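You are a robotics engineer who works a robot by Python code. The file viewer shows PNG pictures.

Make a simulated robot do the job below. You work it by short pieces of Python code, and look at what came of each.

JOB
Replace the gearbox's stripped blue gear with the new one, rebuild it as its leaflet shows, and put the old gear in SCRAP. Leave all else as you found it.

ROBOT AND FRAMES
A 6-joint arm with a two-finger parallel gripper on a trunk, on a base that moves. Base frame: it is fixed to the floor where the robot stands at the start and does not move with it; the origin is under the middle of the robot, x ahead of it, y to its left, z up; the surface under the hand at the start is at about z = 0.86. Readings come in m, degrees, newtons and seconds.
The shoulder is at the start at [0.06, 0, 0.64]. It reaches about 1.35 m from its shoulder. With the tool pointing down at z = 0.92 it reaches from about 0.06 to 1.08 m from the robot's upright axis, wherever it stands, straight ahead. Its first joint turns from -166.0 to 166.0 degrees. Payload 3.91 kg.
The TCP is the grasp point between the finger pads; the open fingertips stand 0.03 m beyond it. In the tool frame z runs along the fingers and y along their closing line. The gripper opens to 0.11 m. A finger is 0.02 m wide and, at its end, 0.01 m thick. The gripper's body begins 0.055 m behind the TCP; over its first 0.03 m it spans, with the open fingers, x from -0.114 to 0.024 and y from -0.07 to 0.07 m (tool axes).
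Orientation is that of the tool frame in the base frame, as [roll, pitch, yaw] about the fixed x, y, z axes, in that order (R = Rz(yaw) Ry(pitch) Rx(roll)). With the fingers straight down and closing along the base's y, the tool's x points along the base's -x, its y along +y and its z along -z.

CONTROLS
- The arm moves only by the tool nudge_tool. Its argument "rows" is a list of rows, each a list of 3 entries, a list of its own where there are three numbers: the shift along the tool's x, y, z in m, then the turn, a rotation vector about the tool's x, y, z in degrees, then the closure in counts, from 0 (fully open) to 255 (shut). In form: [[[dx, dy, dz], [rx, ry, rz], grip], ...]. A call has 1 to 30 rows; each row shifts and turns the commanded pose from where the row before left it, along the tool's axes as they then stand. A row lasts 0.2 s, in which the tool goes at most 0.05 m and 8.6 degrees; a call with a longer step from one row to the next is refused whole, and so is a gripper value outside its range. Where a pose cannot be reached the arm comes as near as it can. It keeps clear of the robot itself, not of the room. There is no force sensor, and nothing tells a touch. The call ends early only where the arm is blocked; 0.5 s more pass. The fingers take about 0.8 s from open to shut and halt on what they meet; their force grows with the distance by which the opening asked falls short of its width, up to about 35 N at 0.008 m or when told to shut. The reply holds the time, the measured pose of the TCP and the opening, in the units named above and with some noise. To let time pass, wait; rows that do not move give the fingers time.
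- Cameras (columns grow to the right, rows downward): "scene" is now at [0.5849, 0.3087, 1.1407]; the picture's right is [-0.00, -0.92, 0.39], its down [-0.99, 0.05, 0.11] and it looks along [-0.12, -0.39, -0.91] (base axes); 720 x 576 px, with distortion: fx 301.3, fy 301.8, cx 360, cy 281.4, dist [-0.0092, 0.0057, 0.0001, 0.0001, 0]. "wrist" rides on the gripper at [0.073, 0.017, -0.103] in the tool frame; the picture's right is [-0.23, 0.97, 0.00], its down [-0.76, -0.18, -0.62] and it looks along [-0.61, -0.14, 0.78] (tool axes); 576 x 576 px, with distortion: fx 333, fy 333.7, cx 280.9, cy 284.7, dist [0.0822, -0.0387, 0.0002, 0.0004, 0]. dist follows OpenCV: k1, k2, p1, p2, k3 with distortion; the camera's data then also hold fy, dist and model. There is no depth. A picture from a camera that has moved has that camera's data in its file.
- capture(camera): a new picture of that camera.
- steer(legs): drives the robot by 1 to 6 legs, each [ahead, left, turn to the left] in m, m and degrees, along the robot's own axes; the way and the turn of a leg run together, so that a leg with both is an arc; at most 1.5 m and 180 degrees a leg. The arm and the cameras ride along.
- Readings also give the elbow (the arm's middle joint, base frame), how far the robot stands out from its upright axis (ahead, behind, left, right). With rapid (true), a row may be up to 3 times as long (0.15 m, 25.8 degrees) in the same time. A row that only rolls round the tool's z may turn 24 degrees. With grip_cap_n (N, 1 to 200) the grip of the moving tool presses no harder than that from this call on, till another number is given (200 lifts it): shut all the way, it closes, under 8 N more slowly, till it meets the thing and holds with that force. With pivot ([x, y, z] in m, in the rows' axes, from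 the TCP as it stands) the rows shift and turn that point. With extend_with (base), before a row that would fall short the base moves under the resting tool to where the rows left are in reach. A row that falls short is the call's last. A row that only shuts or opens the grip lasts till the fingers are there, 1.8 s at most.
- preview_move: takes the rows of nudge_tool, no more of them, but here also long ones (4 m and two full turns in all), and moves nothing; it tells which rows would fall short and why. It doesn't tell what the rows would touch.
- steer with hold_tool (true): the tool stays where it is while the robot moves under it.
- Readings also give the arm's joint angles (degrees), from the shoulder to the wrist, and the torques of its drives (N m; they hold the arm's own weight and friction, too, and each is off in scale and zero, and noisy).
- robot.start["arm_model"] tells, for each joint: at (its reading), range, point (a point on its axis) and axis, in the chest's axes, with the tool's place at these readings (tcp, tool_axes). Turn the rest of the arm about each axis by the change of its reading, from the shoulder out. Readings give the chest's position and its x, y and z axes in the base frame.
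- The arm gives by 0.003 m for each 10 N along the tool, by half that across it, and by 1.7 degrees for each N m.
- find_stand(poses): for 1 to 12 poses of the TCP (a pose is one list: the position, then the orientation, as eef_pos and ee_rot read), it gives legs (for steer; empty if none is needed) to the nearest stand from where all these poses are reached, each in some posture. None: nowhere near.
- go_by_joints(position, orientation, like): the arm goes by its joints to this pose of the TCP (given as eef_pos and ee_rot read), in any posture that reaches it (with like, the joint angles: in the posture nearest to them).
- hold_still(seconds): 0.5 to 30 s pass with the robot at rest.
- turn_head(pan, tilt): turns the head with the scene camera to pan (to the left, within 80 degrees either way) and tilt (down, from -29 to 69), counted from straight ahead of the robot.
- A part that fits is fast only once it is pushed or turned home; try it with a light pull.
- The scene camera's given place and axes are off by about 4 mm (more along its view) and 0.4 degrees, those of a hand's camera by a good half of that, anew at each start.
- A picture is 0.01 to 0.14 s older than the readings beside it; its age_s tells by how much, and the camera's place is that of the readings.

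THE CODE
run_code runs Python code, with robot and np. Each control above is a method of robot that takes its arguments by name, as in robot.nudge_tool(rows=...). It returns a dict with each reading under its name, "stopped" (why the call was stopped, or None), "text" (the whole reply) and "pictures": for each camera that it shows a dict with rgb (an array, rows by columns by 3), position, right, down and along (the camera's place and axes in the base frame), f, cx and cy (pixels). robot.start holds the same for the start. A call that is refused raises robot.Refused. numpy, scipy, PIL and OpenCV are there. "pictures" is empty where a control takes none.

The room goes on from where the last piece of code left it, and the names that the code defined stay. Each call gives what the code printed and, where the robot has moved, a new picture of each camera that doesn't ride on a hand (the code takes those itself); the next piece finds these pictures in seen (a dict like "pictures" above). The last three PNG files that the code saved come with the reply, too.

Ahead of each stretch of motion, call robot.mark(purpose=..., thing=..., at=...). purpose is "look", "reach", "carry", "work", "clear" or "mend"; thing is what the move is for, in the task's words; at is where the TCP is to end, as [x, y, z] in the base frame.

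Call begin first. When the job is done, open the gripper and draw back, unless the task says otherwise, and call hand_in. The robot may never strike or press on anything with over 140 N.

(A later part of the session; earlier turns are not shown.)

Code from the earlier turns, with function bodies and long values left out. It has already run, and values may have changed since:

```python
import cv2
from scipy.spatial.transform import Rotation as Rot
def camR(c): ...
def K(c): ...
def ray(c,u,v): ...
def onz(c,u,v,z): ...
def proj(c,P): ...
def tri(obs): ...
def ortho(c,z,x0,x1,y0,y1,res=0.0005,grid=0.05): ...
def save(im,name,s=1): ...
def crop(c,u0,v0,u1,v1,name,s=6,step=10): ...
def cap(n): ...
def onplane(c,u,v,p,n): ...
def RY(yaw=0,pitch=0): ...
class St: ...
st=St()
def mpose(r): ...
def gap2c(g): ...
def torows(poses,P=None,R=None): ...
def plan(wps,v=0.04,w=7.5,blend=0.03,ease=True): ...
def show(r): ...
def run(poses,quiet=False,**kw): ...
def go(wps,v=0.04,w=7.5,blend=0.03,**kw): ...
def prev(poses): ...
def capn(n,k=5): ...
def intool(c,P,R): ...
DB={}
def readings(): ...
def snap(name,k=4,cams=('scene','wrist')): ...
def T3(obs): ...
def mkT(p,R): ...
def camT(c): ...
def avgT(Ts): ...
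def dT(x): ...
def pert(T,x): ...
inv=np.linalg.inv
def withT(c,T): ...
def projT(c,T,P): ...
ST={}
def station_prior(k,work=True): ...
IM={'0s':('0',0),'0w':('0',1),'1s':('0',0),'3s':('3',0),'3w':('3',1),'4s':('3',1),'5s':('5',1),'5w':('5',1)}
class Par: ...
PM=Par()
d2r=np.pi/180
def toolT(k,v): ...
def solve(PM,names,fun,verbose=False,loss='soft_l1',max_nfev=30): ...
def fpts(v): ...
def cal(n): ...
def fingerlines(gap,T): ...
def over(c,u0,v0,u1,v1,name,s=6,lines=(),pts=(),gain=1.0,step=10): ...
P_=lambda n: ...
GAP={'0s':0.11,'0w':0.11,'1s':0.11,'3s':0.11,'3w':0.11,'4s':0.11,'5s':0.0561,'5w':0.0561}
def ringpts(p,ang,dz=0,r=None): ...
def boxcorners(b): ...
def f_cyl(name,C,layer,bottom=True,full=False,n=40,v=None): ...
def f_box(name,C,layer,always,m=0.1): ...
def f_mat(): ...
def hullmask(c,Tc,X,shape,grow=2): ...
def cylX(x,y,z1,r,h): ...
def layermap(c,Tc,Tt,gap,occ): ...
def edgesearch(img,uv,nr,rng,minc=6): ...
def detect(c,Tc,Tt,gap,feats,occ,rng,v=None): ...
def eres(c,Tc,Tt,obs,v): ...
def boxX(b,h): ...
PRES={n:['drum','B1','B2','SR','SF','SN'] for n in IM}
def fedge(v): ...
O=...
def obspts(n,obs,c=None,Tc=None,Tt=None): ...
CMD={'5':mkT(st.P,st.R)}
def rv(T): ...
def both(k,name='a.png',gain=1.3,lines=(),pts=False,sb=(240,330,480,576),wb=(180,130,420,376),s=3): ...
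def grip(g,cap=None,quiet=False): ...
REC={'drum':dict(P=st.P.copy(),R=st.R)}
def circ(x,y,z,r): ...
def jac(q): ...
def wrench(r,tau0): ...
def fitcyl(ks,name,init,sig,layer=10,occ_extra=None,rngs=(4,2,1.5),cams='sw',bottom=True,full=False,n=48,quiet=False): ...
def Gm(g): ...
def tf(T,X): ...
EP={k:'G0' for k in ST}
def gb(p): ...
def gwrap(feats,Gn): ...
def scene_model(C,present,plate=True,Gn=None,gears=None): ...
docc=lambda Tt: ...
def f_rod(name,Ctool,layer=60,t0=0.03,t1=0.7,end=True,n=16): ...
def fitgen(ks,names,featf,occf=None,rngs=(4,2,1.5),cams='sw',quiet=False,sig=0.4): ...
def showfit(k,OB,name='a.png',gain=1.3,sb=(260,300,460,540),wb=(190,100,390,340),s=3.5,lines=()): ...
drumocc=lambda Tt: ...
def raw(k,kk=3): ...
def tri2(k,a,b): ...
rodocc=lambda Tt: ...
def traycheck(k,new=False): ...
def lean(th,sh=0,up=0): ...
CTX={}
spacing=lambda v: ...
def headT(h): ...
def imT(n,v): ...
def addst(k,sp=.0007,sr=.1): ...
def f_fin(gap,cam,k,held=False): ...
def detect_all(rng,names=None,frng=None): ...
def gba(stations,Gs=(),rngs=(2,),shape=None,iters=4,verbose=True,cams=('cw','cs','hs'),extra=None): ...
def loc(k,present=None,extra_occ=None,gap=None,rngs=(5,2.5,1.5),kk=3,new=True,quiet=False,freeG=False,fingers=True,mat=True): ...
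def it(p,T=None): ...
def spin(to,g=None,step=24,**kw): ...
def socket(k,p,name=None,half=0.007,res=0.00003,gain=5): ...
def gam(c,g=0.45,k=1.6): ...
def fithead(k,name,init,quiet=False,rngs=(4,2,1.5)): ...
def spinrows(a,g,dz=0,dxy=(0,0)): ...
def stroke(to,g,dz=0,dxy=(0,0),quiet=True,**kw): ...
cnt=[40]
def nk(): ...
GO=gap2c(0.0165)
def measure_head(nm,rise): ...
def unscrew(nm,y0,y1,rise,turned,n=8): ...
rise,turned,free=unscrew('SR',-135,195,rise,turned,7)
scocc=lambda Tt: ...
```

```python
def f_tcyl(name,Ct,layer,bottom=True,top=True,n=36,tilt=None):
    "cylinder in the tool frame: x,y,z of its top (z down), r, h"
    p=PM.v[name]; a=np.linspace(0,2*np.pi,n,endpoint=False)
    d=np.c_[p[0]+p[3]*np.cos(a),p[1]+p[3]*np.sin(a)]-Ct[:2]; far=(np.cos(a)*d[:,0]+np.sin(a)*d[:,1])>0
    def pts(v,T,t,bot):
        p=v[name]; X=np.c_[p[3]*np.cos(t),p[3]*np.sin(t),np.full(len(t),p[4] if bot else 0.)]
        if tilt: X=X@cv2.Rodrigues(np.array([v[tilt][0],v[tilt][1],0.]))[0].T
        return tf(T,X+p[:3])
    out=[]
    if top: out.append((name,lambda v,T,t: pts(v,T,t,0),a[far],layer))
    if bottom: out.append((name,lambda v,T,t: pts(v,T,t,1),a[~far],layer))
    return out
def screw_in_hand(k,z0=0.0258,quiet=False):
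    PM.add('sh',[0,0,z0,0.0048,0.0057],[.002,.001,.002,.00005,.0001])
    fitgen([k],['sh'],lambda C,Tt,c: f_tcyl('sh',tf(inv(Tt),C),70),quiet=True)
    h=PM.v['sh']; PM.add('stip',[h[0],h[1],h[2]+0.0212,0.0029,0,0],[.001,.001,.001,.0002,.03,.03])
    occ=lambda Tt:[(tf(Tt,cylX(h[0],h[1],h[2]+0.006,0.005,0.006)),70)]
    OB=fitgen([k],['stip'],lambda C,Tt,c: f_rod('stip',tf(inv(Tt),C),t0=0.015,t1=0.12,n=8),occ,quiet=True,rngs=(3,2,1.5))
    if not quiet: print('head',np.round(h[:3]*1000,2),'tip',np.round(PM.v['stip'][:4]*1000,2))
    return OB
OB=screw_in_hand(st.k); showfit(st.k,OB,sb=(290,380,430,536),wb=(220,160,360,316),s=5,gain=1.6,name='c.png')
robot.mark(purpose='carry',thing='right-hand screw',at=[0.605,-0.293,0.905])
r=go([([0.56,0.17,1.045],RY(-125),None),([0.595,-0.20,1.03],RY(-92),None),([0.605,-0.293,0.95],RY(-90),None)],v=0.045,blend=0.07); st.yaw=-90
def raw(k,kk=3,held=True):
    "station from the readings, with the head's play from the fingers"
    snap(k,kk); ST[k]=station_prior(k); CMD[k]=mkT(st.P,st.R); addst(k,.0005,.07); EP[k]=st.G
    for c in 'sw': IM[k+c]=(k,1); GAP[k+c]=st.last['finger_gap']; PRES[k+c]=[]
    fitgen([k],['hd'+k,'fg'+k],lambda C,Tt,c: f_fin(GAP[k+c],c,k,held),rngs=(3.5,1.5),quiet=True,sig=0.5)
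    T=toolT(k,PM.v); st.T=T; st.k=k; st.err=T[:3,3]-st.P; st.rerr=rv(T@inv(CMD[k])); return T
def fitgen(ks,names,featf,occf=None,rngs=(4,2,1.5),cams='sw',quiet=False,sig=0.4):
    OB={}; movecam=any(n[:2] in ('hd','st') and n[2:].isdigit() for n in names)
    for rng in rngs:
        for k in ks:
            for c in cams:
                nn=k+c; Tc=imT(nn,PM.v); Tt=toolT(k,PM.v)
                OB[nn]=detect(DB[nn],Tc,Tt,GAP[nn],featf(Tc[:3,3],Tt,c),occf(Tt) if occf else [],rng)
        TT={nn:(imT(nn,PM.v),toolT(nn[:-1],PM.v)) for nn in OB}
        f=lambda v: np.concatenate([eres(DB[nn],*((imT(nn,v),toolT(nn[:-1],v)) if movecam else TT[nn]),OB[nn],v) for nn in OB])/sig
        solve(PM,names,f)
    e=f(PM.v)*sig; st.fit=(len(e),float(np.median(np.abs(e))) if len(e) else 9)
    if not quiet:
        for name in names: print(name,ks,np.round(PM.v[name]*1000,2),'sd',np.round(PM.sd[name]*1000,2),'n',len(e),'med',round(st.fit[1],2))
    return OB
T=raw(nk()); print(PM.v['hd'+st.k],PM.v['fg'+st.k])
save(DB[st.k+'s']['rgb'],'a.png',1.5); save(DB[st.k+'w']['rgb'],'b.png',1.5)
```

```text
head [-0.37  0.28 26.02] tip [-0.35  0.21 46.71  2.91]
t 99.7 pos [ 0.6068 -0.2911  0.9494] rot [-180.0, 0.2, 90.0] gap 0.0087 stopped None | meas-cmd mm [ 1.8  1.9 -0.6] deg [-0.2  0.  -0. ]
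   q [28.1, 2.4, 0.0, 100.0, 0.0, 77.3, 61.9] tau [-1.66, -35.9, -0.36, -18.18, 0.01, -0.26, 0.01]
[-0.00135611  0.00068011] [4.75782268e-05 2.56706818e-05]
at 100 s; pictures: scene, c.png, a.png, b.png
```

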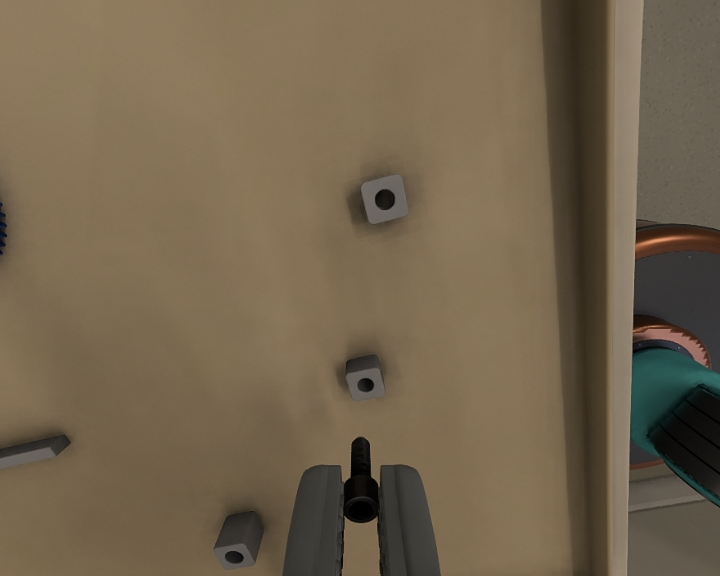

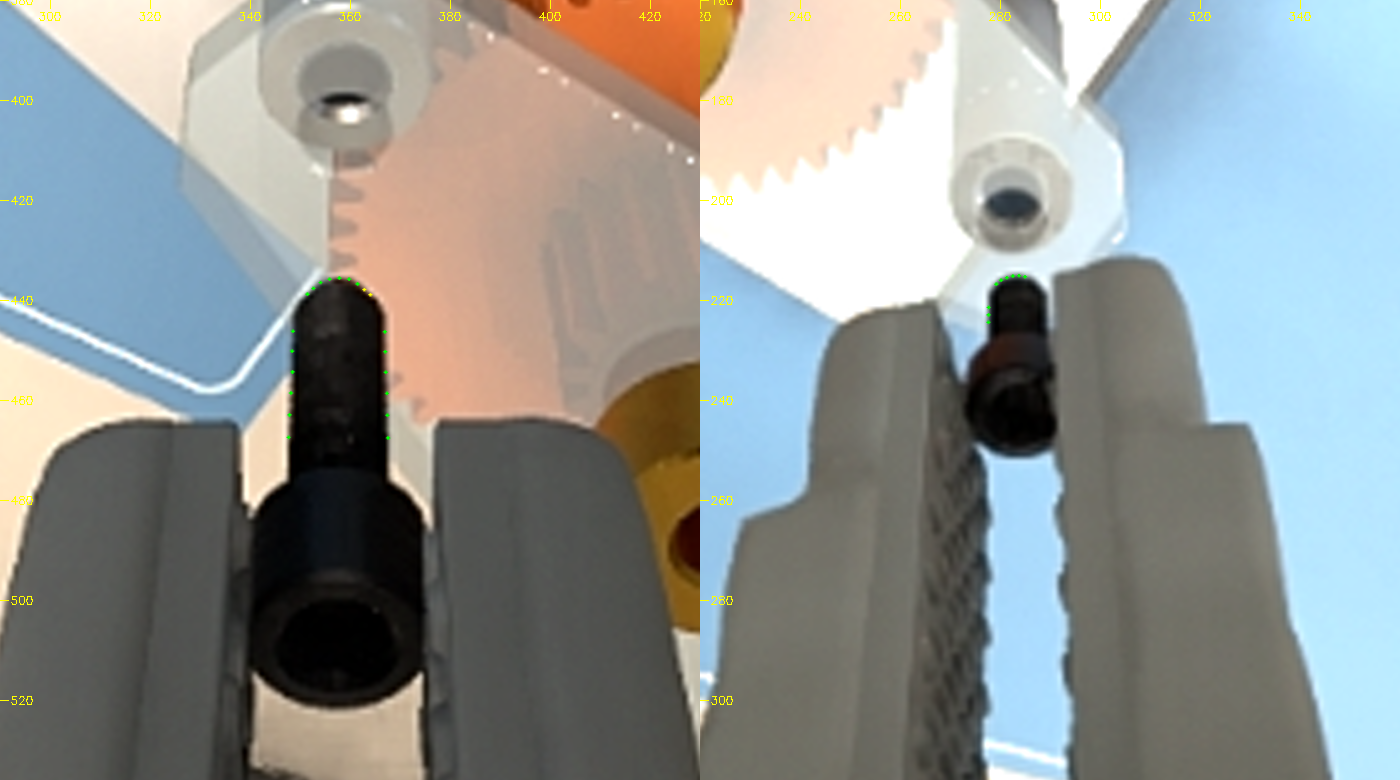

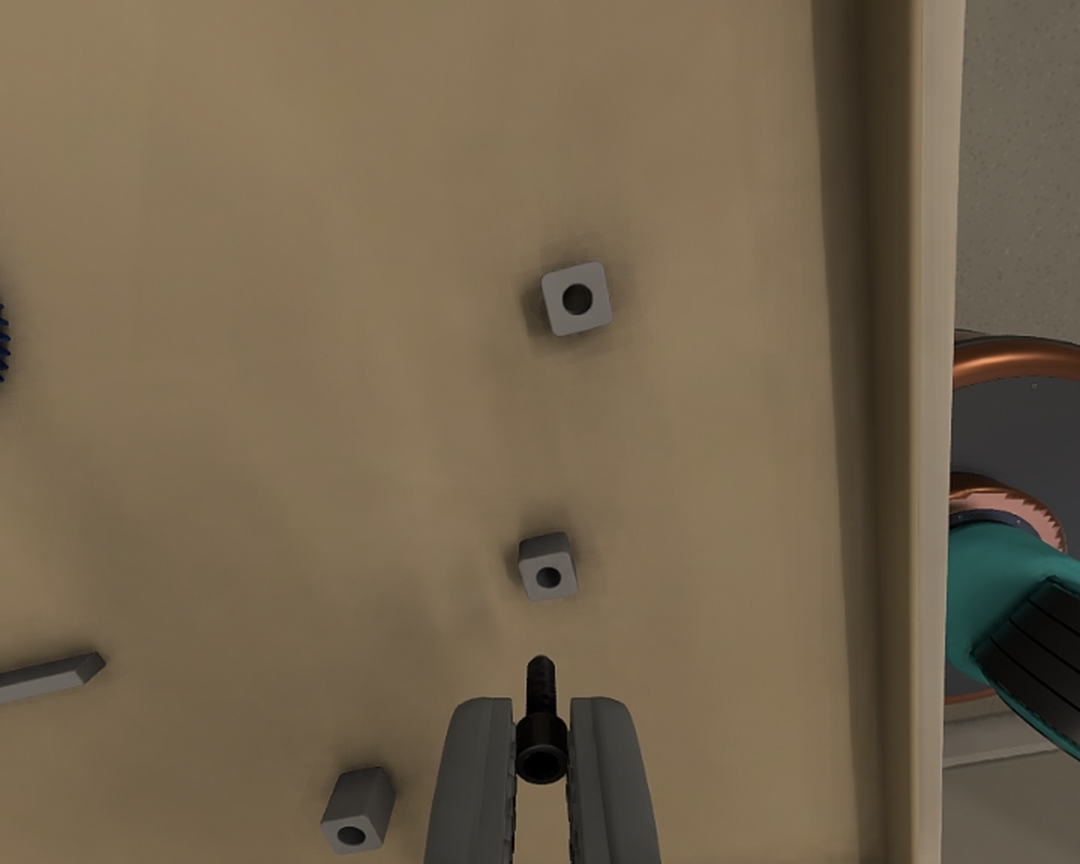

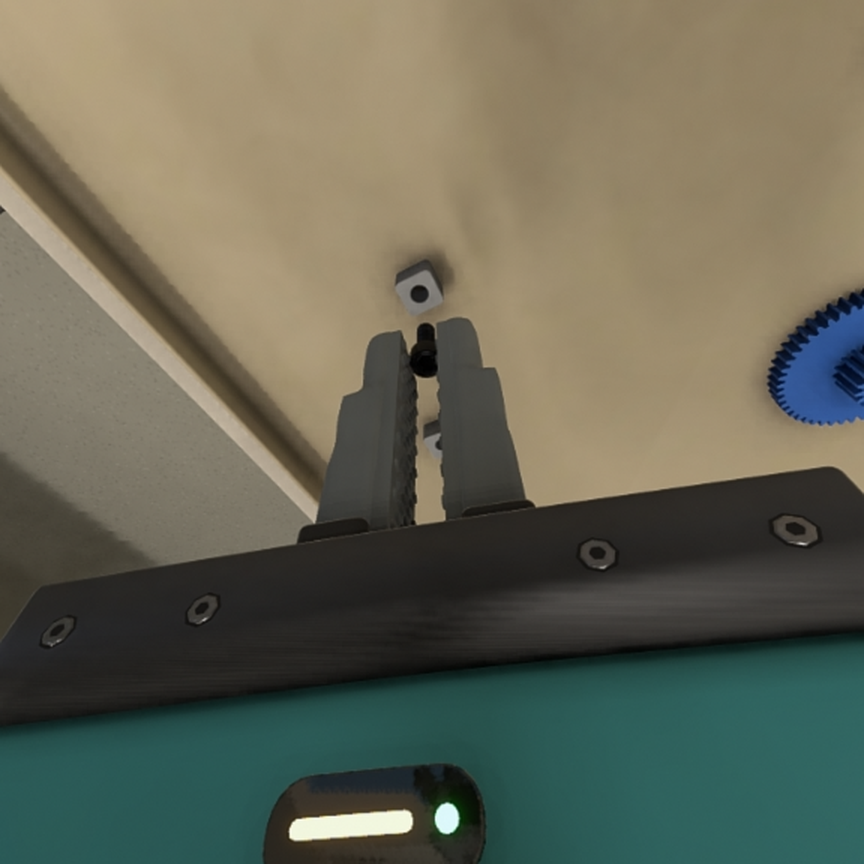

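```python
k=st.k
p,res=tri2(k,(365.5,385),(279.7,195.7)); print(p,res)
def fithole(k,name,p,r=0.0036,occ=None,rngs=(3,1.5),cams='sw',sz=.003,quiet=False):
    return fitcyl([k],name,[*p[:3],r,0.0],[.003,.003,sz,.0003,1e-5],bottom=False,full=True,n=30,rngs=rngs,occ_extra=occ,cams=cams,quiet=quiet)
fithole(k,'HC',p); z=PM.v['HC'][2]
fithole(k,'HD',onz(cal(k+'s'),385,199.5,z),cams='s',sz=1e-5)
screw_in_hand(k)
d=PM.v['HC'][:3]-tf(st.T,PM.v['stip'][:3]); print(d)
r=go([(st.P+d*[1,1,0.5],None,None),(st.P+d+[0,0,0.005],None,None)],v=0.012,blend=0.005)
def scr_occ(Tt):
    h=PM.v['sh']; t=PM.v['stip']; return [(tf(Tt,cylX(h[0],h[1],h[2]+0.006,0.005,0.006)),70),(tf(Tt,cylX(t[0],t[1],t[2]+0.0003,0.003,0.016)),70)]
T=raw(nk()); k=st.k; screw_in_hand(k)
OB=fithole(k,'hole',PM.v['HC'],PM.v['HC'][3],scr_occ); d=PM.v['hole'][:3]-tf(T,PM.v['stip'][:3]); print('hole-tip',np.round(d*1000,2))
showfit(k,OB,sb=(300,390,420,510),wb=(230,170,350,290),s=6,gain=1.6)
```

```text
[ 0.60456954 -0.29216503  0.87417156] [0.0002, 0.0002]
HC ['47'] [ 604.5  -292.15  873.98    3.4     0.  ] sd [0.04 0.04 0.07 0.03 0.01] n 60 med 0.07
HD ['47'] [ 598.28 -366.28  873.98    3.41    0.  ] sd [0.04 0.03 0.01 0.02 0.01] n 30 med 0.04
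head [-0.31  0.05 26.  ] tip [-0.28  0.09 46.62  2.93]
[-0.00222086 -0.00021745 -0.02970799]
t 100.9 pos [ 0.6058 -0.2925  0.9257] rot [-180.0, 0.2, 90.0] gap 0.0087 stopped None | meas-cmd mm [3.  0.7 0.4] deg [-0.2  0.  -0. ]
   q [28.2, 2.7, 0.0, 102.2, 0.0, 74.8, 61.8] tau [-0.93, -35.48, 0.19, -18.51, 0.13, -0.38, 0.07]
head [-0.32  0.03 26.  ] tip [-1.06  0.08 45.66  2.91]
hole ['48'] [ 604.66 -292.48  873.54    3.42    0.  ] sd [0.04 0.06 0.09 0.04 0.01] n 34 med 0.05
hole-tip [-0.96  0.96 -6.44]
at 101 s; pictures: scene, a.png
```

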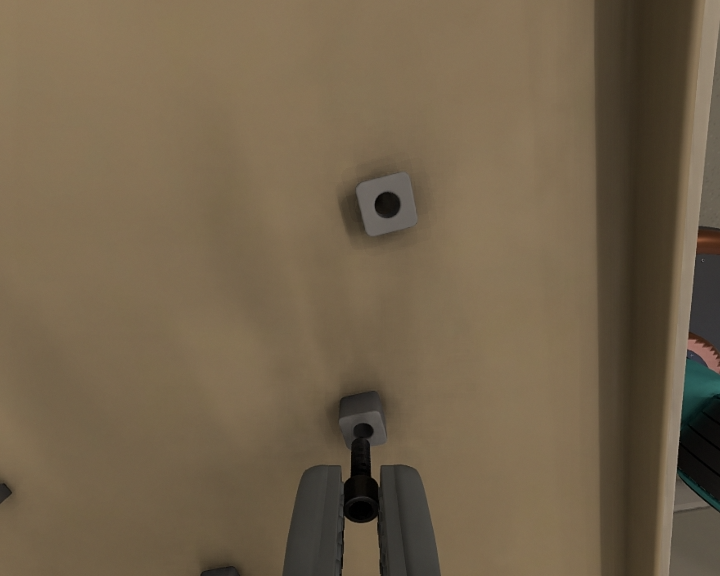

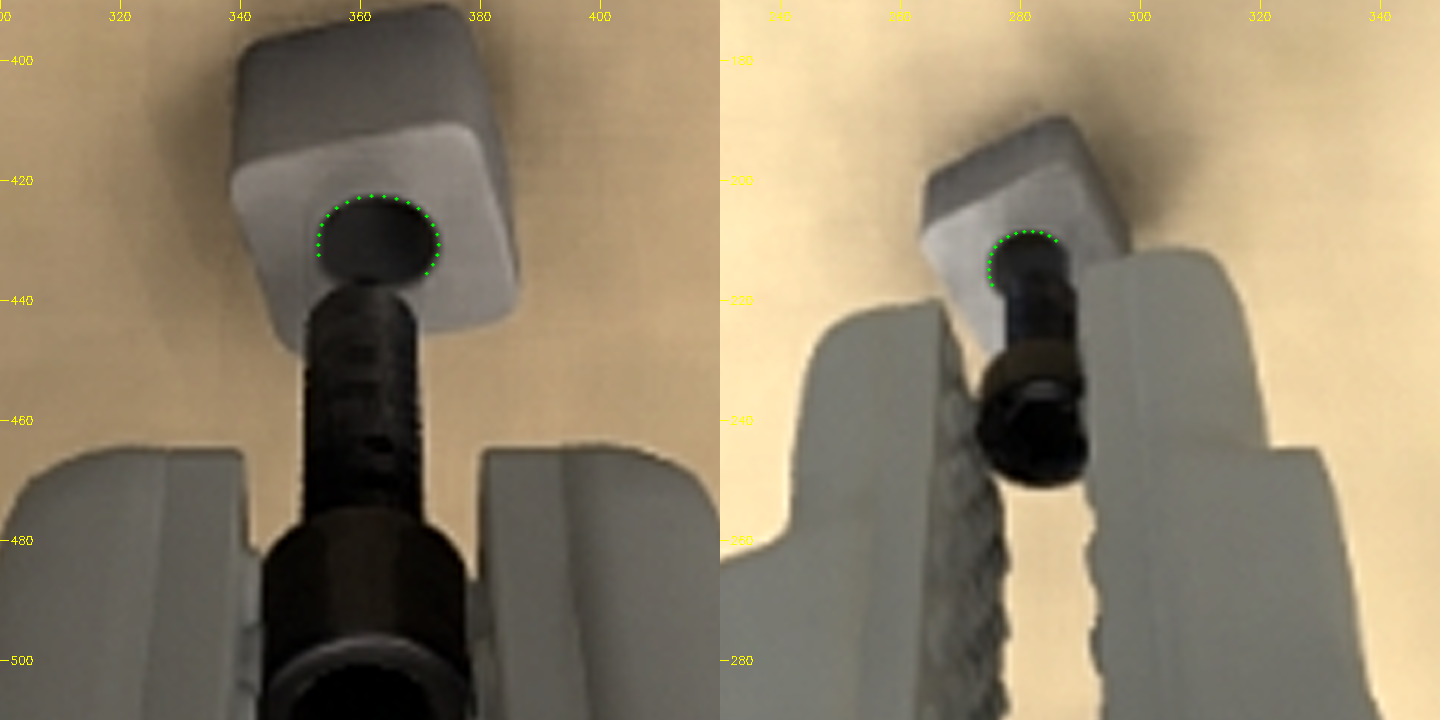

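```python
d=PM.v['hole'][:3]-tf(T,np.array([-0.0003,0.00009,0.0466])); print(d)
r=go([(st.P+d*[1,1,0.4],None,None),(st.P+d+[0,0,-0.0112],None,None)],v=[0.003,0.005],blend=0)
print(wrench(r,[-1.5,-35.7,0,-18.4,0.05,-0.3,0.04]))
T=raw(nk()); both(st.k,sb=(300,420,420,540),wb=(230,180,350,300),s=6,gain=1.6)
```

```text
[-0.00096677  0.00020062 -0.00549877]
t 102.0 pos [ 0.605  -0.2915  0.9109] rot [179.9, 0.2, 90.0] gap 0.0087 stopped None | meas-cmd mm [3.2 1.5 2.3] deg [-0.2 -0.1  0. ]
   q [28.2, 2.9, 0.0, 103.6, 0.0, 73.1, 61.8] tau [0.55, -33.0, 0.08, -15.68, 0.09, 0.08, 0.07]
[-2.12 -2.2  -4.34  0.63 -0.12 -0.03]
at 102 s; pictures: scene, a.png
```

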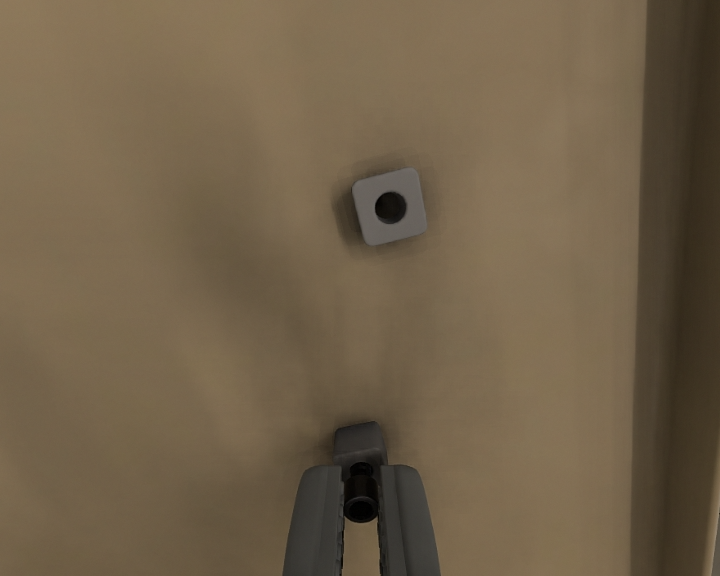

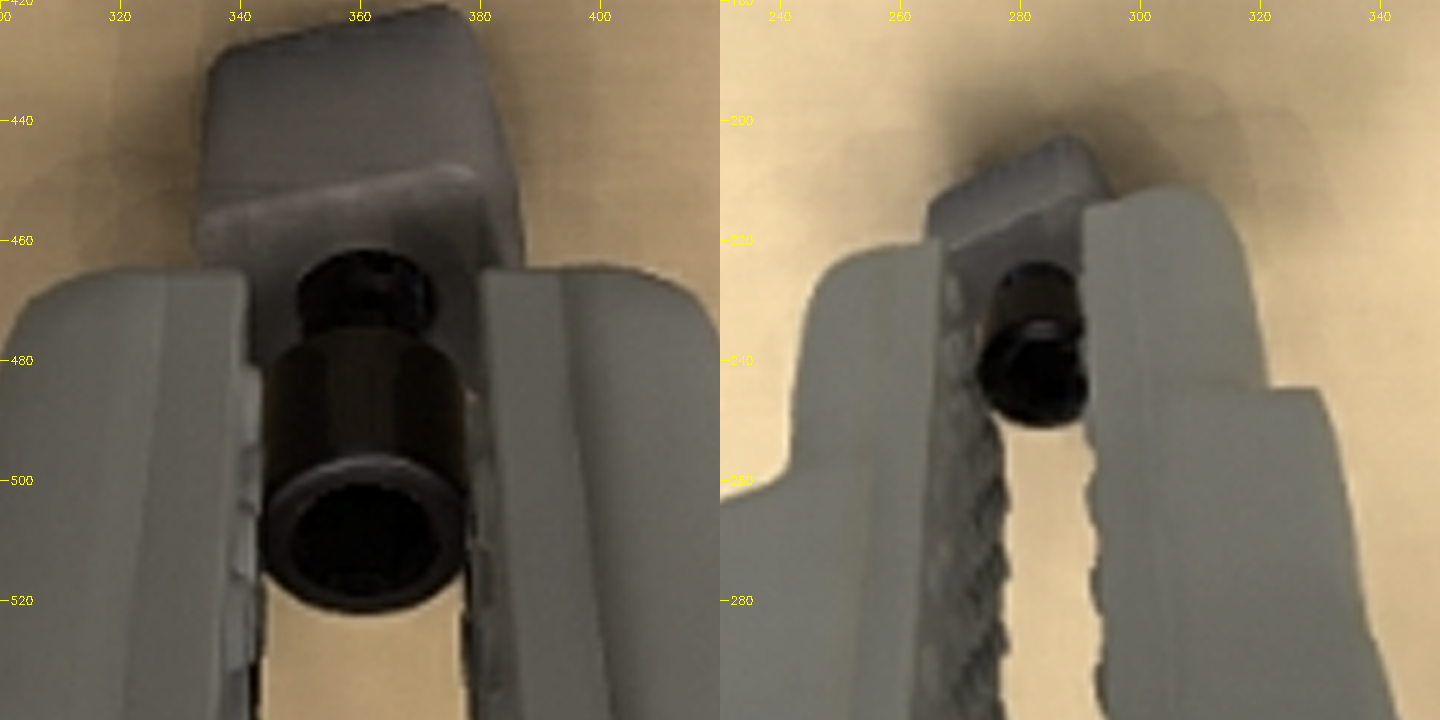

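```python
REC['HC']=dict(P=st.P+[0,0,0.0013],R=st.R)
robot.mark(purpose='clear',thing='right-hand screw',at=list(st.P+[0,0,0.04]))
r=grip(GO,quiet=True)
ERR=np.array([0.00045,0.0006,0.0011])
s_=gb(PM.v['SF']); print(s_)
robot.mark(purpose='reach',thing='far left screw',at=[s_[0],s_[1],1.0045])
p=st.P.copy()
r=go([(p+[0,0,0.03],None,None),([0.595,-0.20,1.03],RY(-92),None),([s_[0]-0.002,s_[1]-0.06,1.045],RY(-125),None),(np.array([s_[0],s_[1],1.03])-ERR,None,None),(np.array([s_[0],s_[1],1.017])-ERR,None,None)],v=[0.02,0.045,0.045,0.025,0.008],blend=[0.015,0.07,0.03,0.008]); st.yaw=-125
st.present=['B1','B2','SF','SN']
T=loc(nk(),freeG=True); print('screw in tool',it(gb(PM.v['SF'])))
both(st.k,pts=True,sb=(260,370,460,576),wb=(190,150,390,356),s=3.5,gain=1.4)
```

```text
[0.58725875 0.43230005 0.97863717]
t 108.6 pos [0.586  0.4325 1.0169] rot [-179.9, 0.1, 55.1] gap 0.0166 stopped None | meas-cmd mm [-0.8  0.8  1. ] deg [-0.02  0.14  0.1 ]
   q [-39.5, 8.0, 0.0, 86.4, 0.0, 85.5, 164.4] tau [-0.59, -43.85, 0.4, -18.72, 0.07, -0.1, 0.02]
50 tool [ 585.81  433.1  1017.21] true-cmd [-1.    1.4   1.31] [-0.22  0.01  0.1 ] n 315 med 0.18 bad 0.07 hd [0.1  0.06] fg [0.15 0.14] G [ -3.87  -1.25 -29.03]
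screw in tool [ 0.42  1.4  38.58]
at 109 s; pictures: scene, a.png
```

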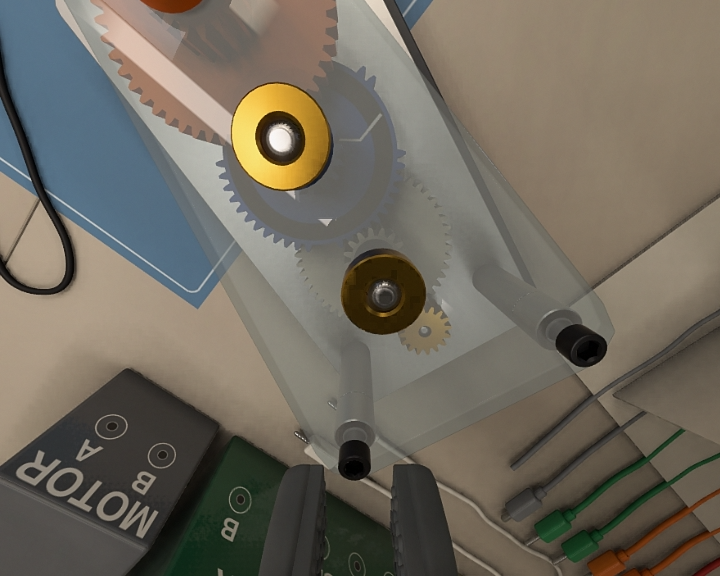

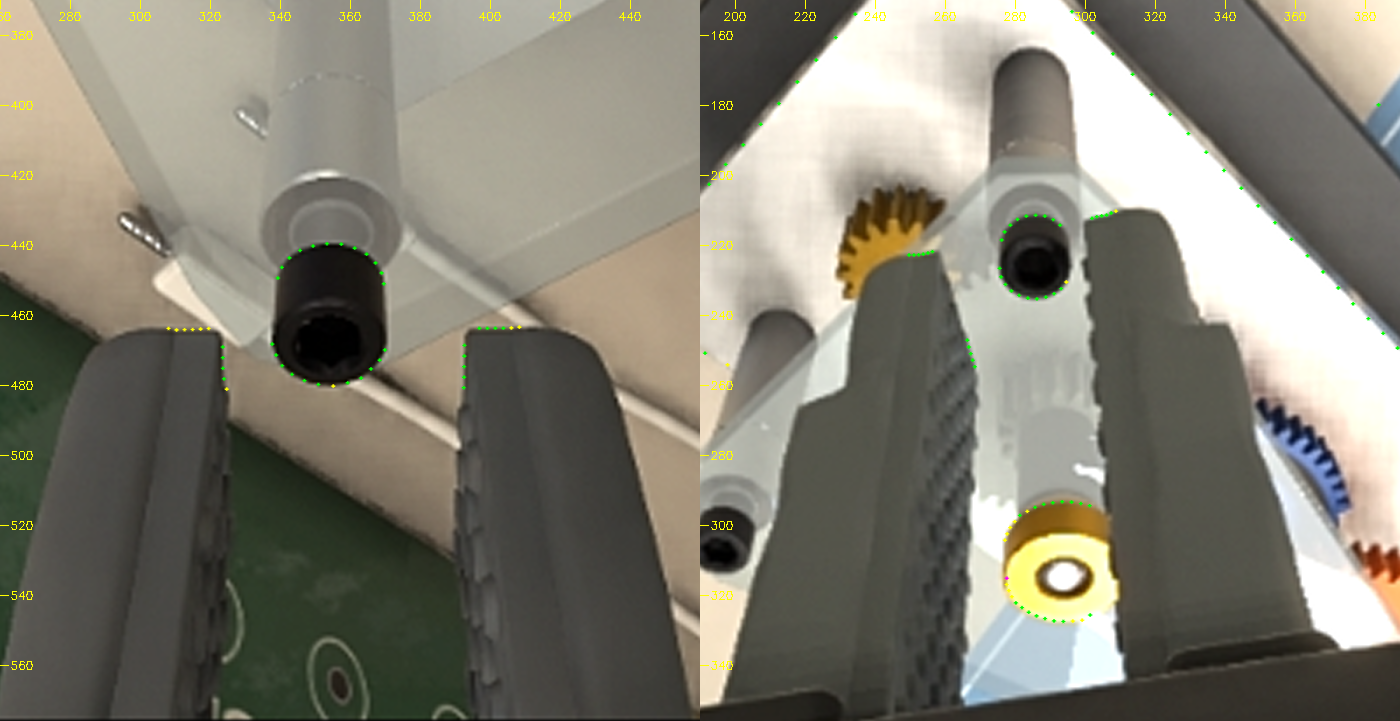

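```python
def center_on(p,ztool,v=0.006,g=None,k=1.0):
    "shift so that world point p comes to (0,0,ztool) in the tool"
    d=(np.array(p[:3])-tf(st.T,[0,0,ztool]))*[k,k,1]
    if abs(d[2])>0.004: return go([(st.P+d*[1,1,0.4],None,None),(st.P+d,None,g)],v=v,blend=0)
    return go([(st.P+d,None,g)],v=v)
center_on(gb(PM.v['SF']),0.0258)
T=loc(nk(),kk=8); t=it(gb(PM.v['SF'])); print('screw in tool',t); REC['SF0']=st.k
def unscrew_all(nm,y0,y1,total=1500):
    d=gb(PM.v[nm])-tf(st.T,[0,0,0.0258]); dxy=d[:2]*0.6; rise=0; turned=0; t2=it(gb(PM.v[nm]))[2]
    if np.linalg.norm(dxy)>0.0004: run([(st.P+[*dxy,0],st.R,st.g)],quiet=True)
    while True:
        a=min(y1-y0,total-turned); per=a/360*0.00098
        r=stroke(st.yaw+a,255,dz=float(np.clip(per+(0.0255-t2/1000)*0.7,0.0001,0.0016))); turned+=a; rise+=per
        if turned>=total: break
        stroke(y0,GO)
        d,t=measure_head(nm,rise); t2=t[2]; print('turned',turned,'rise',np.round(d*1000,2),'in tool',t,'err',np.round(st.err*1000,1))
        if abs(d[2]-rise)>0.0004: print('unexpected rise'); return False
        rise=d[2]
    return True
if np.hypot(*t[:2])<1.3 and abs(t[2]-25.8)<0.7:
    robot.mark(purpose='work',thing='far left screw',at=list(st.P+[0,0,0.004]))
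    ok=unscrew_all('SF',-125,205)
    st.present=['B1','B2','SN']; tau0=st.last['joint torques']
    if ok:
        r=go([(st.P+[0,0,0.003],None,None)],v=0.002); print(wrench(r,tau0))
        T=loc(nk(),extra_occ=scocc,freeG=True)
both(st.k,sb=(290,400,430,556),wb=(220,180,360,336),s=5,gain=1.6)
```

```text
t 109.8 pos [0.5884 0.4331 1.0055] rot [-179.9, 0.1, 55.1] gap 0.0166 stopped None | meas-cmd mm [0.2 1.9 2.4] deg [-0.02  0.14  0.1 ]
   q [-39.3, 8.1, 0.0, 87.4, 0.0, 84.3, 164.2] tau [-0.24, -43.68, -0.46, -17.56, 0.16, -0.23, 0.0]
51 tool [ 588.03  432.41 1005.54] true-cmd [-0.16  1.22  2.42] [-0.26  0.04  0.12] n 289 med 0.25 bad 0.11 hd [ 0.07 -0.01] fg [0.21 0.14] 
screw in tool [-0.3  -0.79 26.91]
at 110 s; pictures: scene, a.png
```

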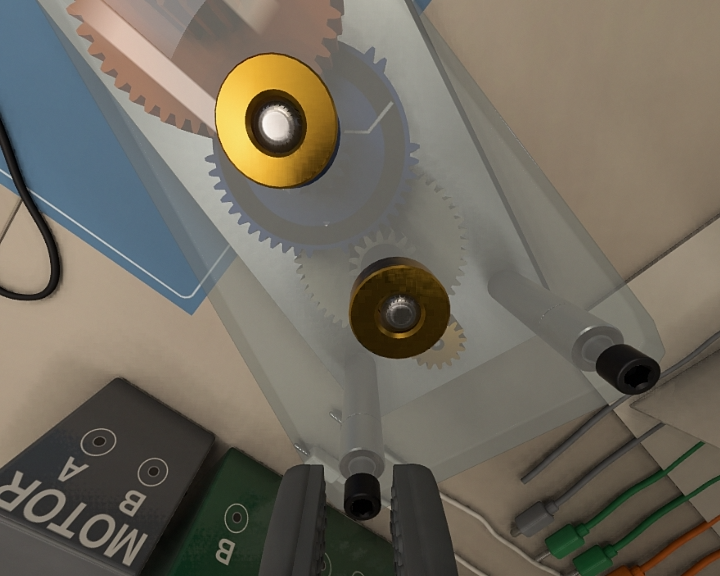

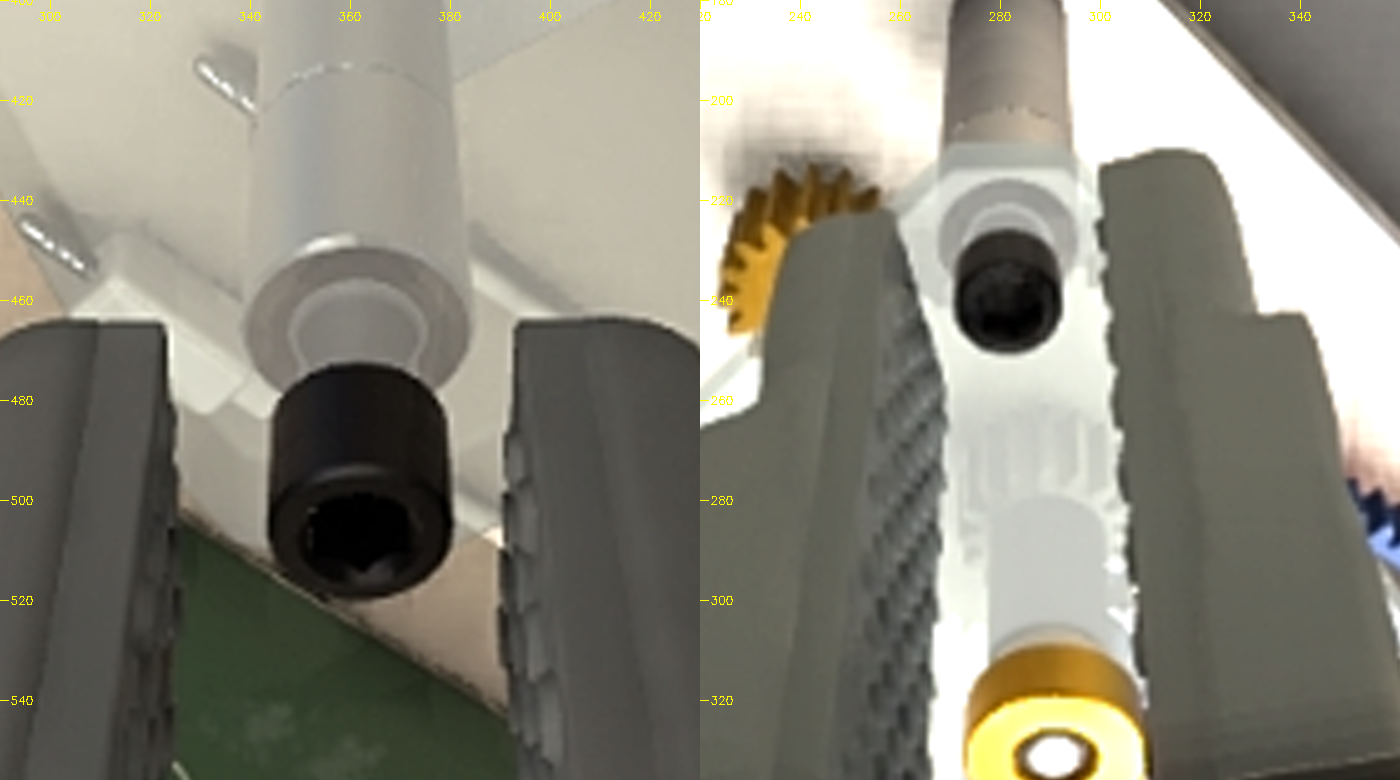

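```python
center_on(gb(PM.v['SF']),0.0260,k=0.6)
st.present=['SF','SN']
T=loc(nk()); t=it(gb(PM.v['SF'])); print('screw in tool',t)
st.present=['SN']
if np.hypot(*t[:2])<1.3 and abs(t[2]-25.8)<0.8:
    robot.mark(purpose='work',thing='far left screw',at=list(st.P+[0,0,0.004]))
    ok=unscrew_all('SF',-125,205)
    tau0=st.last['joint torques']
    if ok:
        r=go([(st.P+[0,0,0.003],None,None)],v=0.002); print(wrench(r,tau0))
        T=loc(nk(),extra_occ=scocc,freeG=True)
both(st.k,sb=(290,400,430,556),wb=(220,180,360,336),s=5,gain=1.6)
```

```text
t 110.3 pos [0.5882 0.432  1.0052] rot [-179.9, 0.1, 55.1] gap 0.0166 stopped None | meas-cmd mm [0.5 0.7 3. ] deg [-0.02  0.14  0.1 ]
   q [-39.4, 8.1, 0.0, 87.6, 0.0, 84.2, 164.3] tau [-1.72, -42.25, -0.4, -17.99, 0.02, -0.25, -0.06]
52 tool [ 587.51  432.34 1004.5 ] true-cmd [-0.19  1.02  2.28] [-0.12 -0.01  0.08] n 199 med 0.11 bad 0.02 hd [0.12 0.09] fg [0.11 0.14] 
screw in tool [-1.000e-02 -3.900e-01  2.586e+01]
turned 330 rise [-0.07  0.1   0.9 ] in tool [ 0.61  0.61 25.2 ] err [-1.3  0.6  1.9]
turned 660 rise [-0.01  0.09  1.84] in tool [-0.03  0.05 25.07] err [-0.3  0.8  1.6]
turned 990 rise [0.02 0.07 2.75] in tool [ 0.22 -0.23 25.74] err [-0.3  0.4  2. ]
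turned 1320 rise [0.06 0.12 3.6 ] in tool [ 0.45  0.06 25.6 ] err [-0.3  0.4  1.9]
t 145.3 pos [0.5868 0.4315 1.0112] rot [-179.9, 0.1, -124.6] gap 0.0084 stopped None | meas-cmd mm [-0.9  0.2  1.9] deg [ 0.03 -0.14  0.4 ]
   q [-39.4, 7.9, 0.0, 87.1, -0.1, 84.7, -16.0] tau [-0.05, -43.43, 0.26, -17.95, 0.14, -0.09, 0.15]
[ 1.18  0.31  0.85  0.18 -0.17 -0.12]
57 tool [ 587.11  431.19 1011.77] true-cmd [-0.6  -0.13  2.45] [-0.01 -0.2   0.36] n 190 med 0.19 bad 0.04 hd [ 0.1  -0.47] fg [ 0.27 -0.07] G [ -3.95  -1.59 -31.62]
at 145 s; pictures: scene, a.png
```

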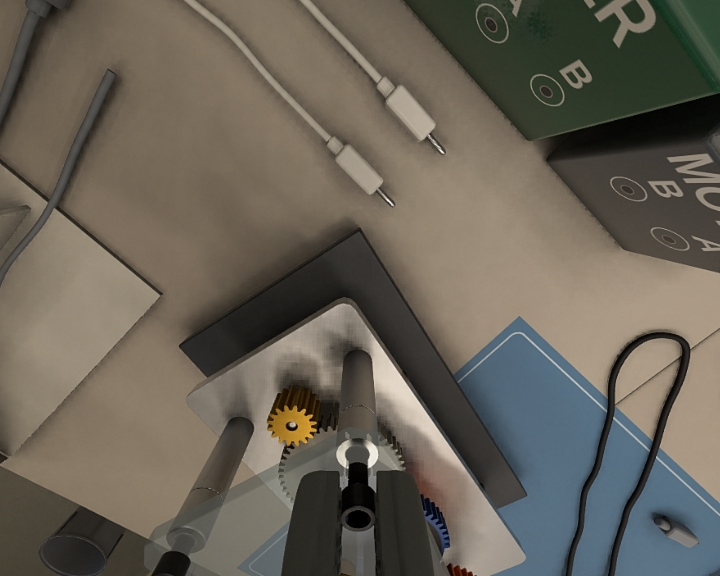

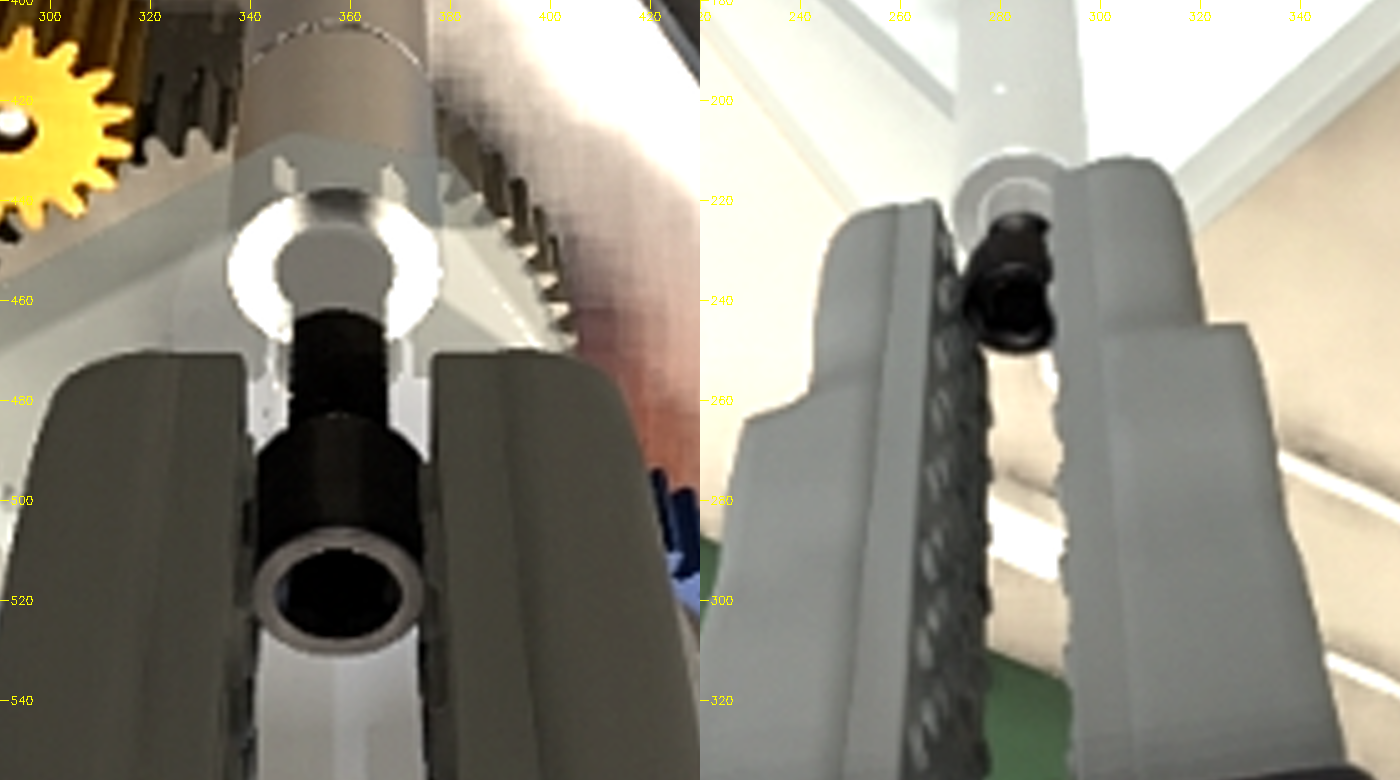

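```python
def addst(k,sp=.0007,sr=.1):
    PM.add('st'+k,np.zeros(6),[sp]*3+[sr*d2r]*3); PM.add('hd'+k,np.zeros(2),[.2*d2r,.3*d2r]); PM.add('fg'+k,np.zeros(2),[.0002,.0003])
def headfix(k,held):
    "first guess of the head's play from the fingertips alone"
    best=None
    for t0 in (0.05,-0.42):
        PM.v['hd'+k]=np.array([0.05,t0])*d2r; PM.v['fg'+k][:]=0
        OB=fitgen([k],['hd'+k,'fg'+k],lambda C,Tt,c: f_fin(GAP[k+c],c,k,held),rngs=(3.5,1.5),quiet=True,sig=0.5)
        sc=sum(len(o[2]) for o in OB[k+'s'])-20*st.fit[1]
        if best is None or sc>best[0]: best=(sc,PM.v['hd'+k].copy(),PM.v['fg'+k].copy())
    PM.v['hd'+k],PM.v['fg'+k]=best[1:]
def raw(k,kk=3,held=True):
    snap(k,kk); ST[k]=station_prior(k); CMD[k]=mkT(st.P,st.R); addst(k,.0005,.07); EP[k]=st.G
    for c in 'sw': IM[k+c]=(k,1); GAP[k+c]=st.last['finger_gap']; PRES[k+c]=[]
    headfix(k,held)
    T=toolT(k,PM.v); st.T=T; st.k=k; st.err=T[:3,3]-st.P; st.rerr=rv(T@inv(CMD[k])); return T
def loc(k,present=None,extra_occ=None,gap=None,rngs=(5,2.5,1.5),kk=3,new=True,quiet=False,freeG=False,mat=True):
    if new:
        snap(k,kk); ST[k]=station_prior(k); CMD[k]=mkT(st.P,st.R)
    addst(k); EP[k]=st.G; CTX[k]=dict(plate=st.plate,gears=list(st.gears),occ=extra_occ,loose=list(st.loose))
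    for c in 'sw':
        n=k+c; IM[n]=(k,1); PRES[n]=list(st.present if present is None else present)
        if new: GAP[n]=st.last['finger_gap'] if gap is None else gap
    headfix(k,extra_occ is not None)
    if freeG: PM.m[st.G]=PM.v[st.G].copy(); PM.s[st.G]=np.array([.0005,.0005,.003])
    for rng in rngs:
        for c in 'sw':
            n=k+c; Tc=imT(n,PM.v); Tt=toolT(k,PM.v); feats,occ=scene_model(Tc[:3,3],PRES[n],st.plate)
            feats=feats+st.xfeat(Tc[:3,3])
            if not mat: feats=[f for f in feats if f[0]!='mat']
            if extra_occ: occ=occ+extra_occ(Tt)
            O[n]=detect(DB[n],Tc,Tt,GAP[n],feats,occ,rng)+detect(DB[n],Tc,Tt,GAP[n],f_fin(GAP[n],c,k,extra_occ is not None),[],min(rng,2))
        f=lambda v: np.concatenate([eres(DB[k+c],imT(k+c,v),toolT(k,v),O[k+c],v) for c in 'sw'])/0.5
        solve(PM,['st'+k,'hd'+k,'fg'+k]+([st.G] if freeG else []),f)
    e=f(PM.v)*.5; T=toolT(k,PM.v); st.T=T; st.k=k
    st.err=T[:3,3]-CMD[k][:3,3]; st.rerr=rv(T@inv(CMD[k]))
    if not quiet: print(k,'tool',np.round(T[:3,3]*1000,2),'true-cmd',np.round(st.err*1000,2),np.round(st.rerr,2),'n',len(e),'med',round(float(np.median(np.abs(e))) if len(e) else -1,2),'bad',round(float((np.abs(e)>1).mean()) if len(e) else -1,2),'hd',np.round(np.degrees(PM.v['hd'+k]),2),'fg',np.round(PM.v['fg'+k]*1000,2),('G %s'%np.round(PM.v[st.G]*1000,2)) if freeG else '')
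    return T
st.xfeat=lambda C: []
HD=PM.v['HD'][:3].copy()
robot.mark(purpose='carry',thing='far left screw',at=[HD[0],HD[1],0.91])
p=st.P.copy(); ERRT=np.array([0.002,0.001,0.0005])
r=go([(p+[0,0,0.012],None,None),(p+[0,0,0.035],None,None),([0.585,0.30,1.05],RY(30),None),([0.592,-0.25,1.03],RY(-85),None),([HD[0]-0.002,HD[1]-0.001,0.96],RY(-90),None),(np.array([HD[0],HD[1],0.936])-ERRT,None,None)],v=[0.005,0.02,0.045,0.045,0.04,0.012],w=8.3,blend=[0,0.015,0.05,0.06,0.012]); st.yaw=-90
T=raw(nk()); k=st.k; screw_in_hand(k,0.0255); TIP=PM.v['stip'][:3].copy()
OB=fithole(k,'hole',HD,0.0034,scr_occ,rngs=(6,3,1.5)); d=PM.v['hole'][:3]-tf(T,TIP); print('hole-tip',np.round(d*1000,2))
showfit(k,OB,sb=(300,380,420,510),wb=(230,160,350,290),s=6,gain=1.6)
```

```text
t 151.9 pos [ 0.6025 -0.3654  0.9359] rot [-179.9, -0.1, 90.6] gap 0.0084 stopped None | meas-cmd mm [6.2 1.9 0.4] deg [0.1 0.1 0.6]
   q [34.1, 5.9, 0.0, 97.4, 0.1, 76.6, 55.3] tau [-0.25, -39.52, 0.11, -17.93, 0.27, -0.38, 0.01]
head [ 0.3  -0.03 25.55] tip [ 0.14  0.05 46.12  2.92]
hole ['58'] [ 598.35 -366.21  873.69    3.4     0.  ] sd [0.03 0.05 0.06 0.02 0.01] n 56 med 0.05
hole-tip [ -3.53  -0.79 -16.54]
at 152 s; pictures: scene, a.png
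```

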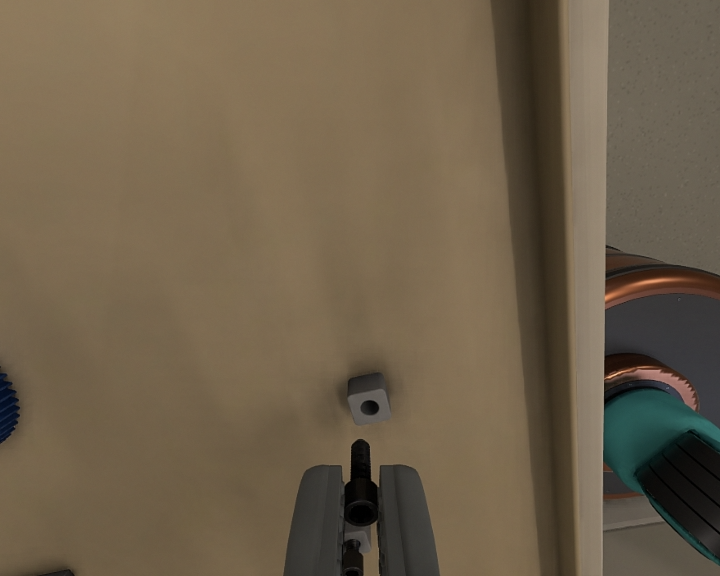

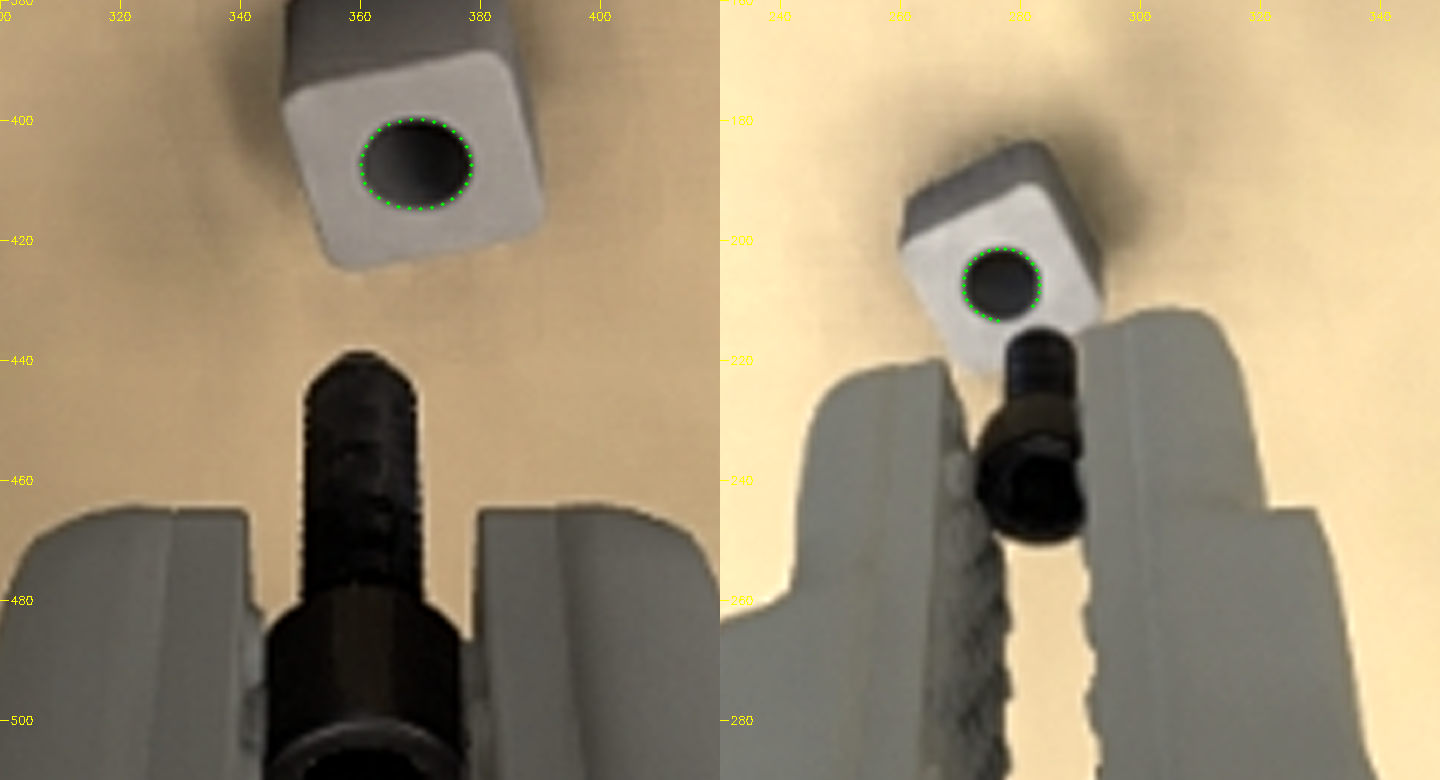

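```python
def torows(poses,P=None,R=None,ret=False):
    P=st.P.copy() if P is None else P; R=st.R if R is None else R; rows=[]
    for p,q,g in poses:
        d=np.round(R.inv().apply(np.array(p)-P),4); a=np.round((R.inv()*q).as_rotvec(degrees=True),1)
        rows.append([[float(x) for x in d],[float(x) for x in a],int(round(g))])
        P=P+R.apply(d); R=R*Rot.from_rotvec(a,degrees=True)
    return (rows,P,R) if ret else rows
def run(poses,quiet=False,**kw):
    for i in range(0,len(poses),30):
        part=poses[i:i+30]; rows,P,R=torows(part,ret=True)
        r=robot.nudge_tool(rows=rows,**kw)
        st.P,st.R,st.g=P,R,int(round(part[-1][2])); st.last=r
        if not quiet or r['stopped']: show(r)
        if r['stopped']:
            print(r['text']); st.P,st.R=mpose(r); raise RuntimeError('stopped')
    return r
def spinrows(a,g,dz=0,dxy=(0,0)):
    rows=[]; a=round(a,1)
    if dz or dxy[0] or dxy[1]:
        a0=round(np.sign(a)*min(abs(a),8.0),1); d=np.round(st.R.inv().apply([dxy[0],dxy[1],dz]),4); rows.append([[float(x) for x in d],[0,0,-float(a0)],int(g)]); a-=a0
    n=int(np.ceil(abs(a)/23.85)); cs=np.round(np.linspace(0,a,n+1),1)
    return rows+[[[0,0,0],[0,0,-float(round(x,1))],int(g)] for x in np.diff(cs)]
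def sync(wp=1.0,wr=0.4):
    "in free air: move my record of the commanded pose toward where the tool is seen"
    st.P=st.P+wp*(st.T[:3,3]-st.P); st.R=Rot.from_rotvec(np.array(wr)*rv(st.T@inv(mkT(st.P,st.R))),degrees=True)*st.R
print(st.rerr); sync(1.0,[0.3,0.3,0.85])
r=go([(st.P+d*[1,1,0.4],RY(-90),None),(st.P+d+[0,0,0.0045],None,None)],v=0.006,blend=0)
T=raw(nk()); k=st.k
OB=fithole(k,'hole',PM.v['hole'],0.0034,scr_occ,rngs=(3,1.5)); d=PM.v['hole'][:3]-tf(T,TIP); print('hole-tip',np.round(d*1000,2))
if np.hypot(*d[:2])<0.002:
    tau0=st.last['joint torques']
    r=go([(st.P+d*[1,1,0.4],None,None),(st.P+d+[0,0,-0.0092],None,None)],v=[0.003,0.005],blend=0); print(wrench(r,tau0))
    T=raw(nk())
both(st.k,sb=(300,420,420,540),wb=(230,180,350,300),s=6,gain=1.6)
```

```text
[0.15187452 0.04808528 0.61616233]
t 153.0 pos [ 0.599  -0.3657  0.9239] rot [-179.9, -0.2, 90.1] gap 0.0084 stopped None | meas-cmd mm [ 0.6  0.8 -0.5] deg [0.15 0.09 0.08]
   q [34.4, 5.9, 0.0, 98.7, 0.2, 75.5, 55.5] tau [-1.99, -38.62, 0.72, -17.51, 0.16, -0.34, 0.12]
hole ['59'] [ 598.68 -366.13  873.81    3.48    0.  ] sd [0.04 0.06 0.1  0.05 0.01] n 27 med 0.08
hole-tip [ 0.63  0.36 -4.69]
t 154.3 pos [ 0.599  -0.3663  0.9099] rot [-179.9, -0.2, 90.1] gap 0.0084 stopped None | meas-cmd mm [ 0.  -0.1 -0.6] deg [0.15 0.09 0.08]
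   q [34.3, 6.2, 0.0, 99.8, 0.2, 74.0, 55.6] tau [-2.43, -40.15, -0.66, -18.08, 0.04, -0.48, 0.14]
[-0.48  1.04  1.27 -0.38 -0.13 -0.02]
at 154 s; pictures: scene, a.png
```

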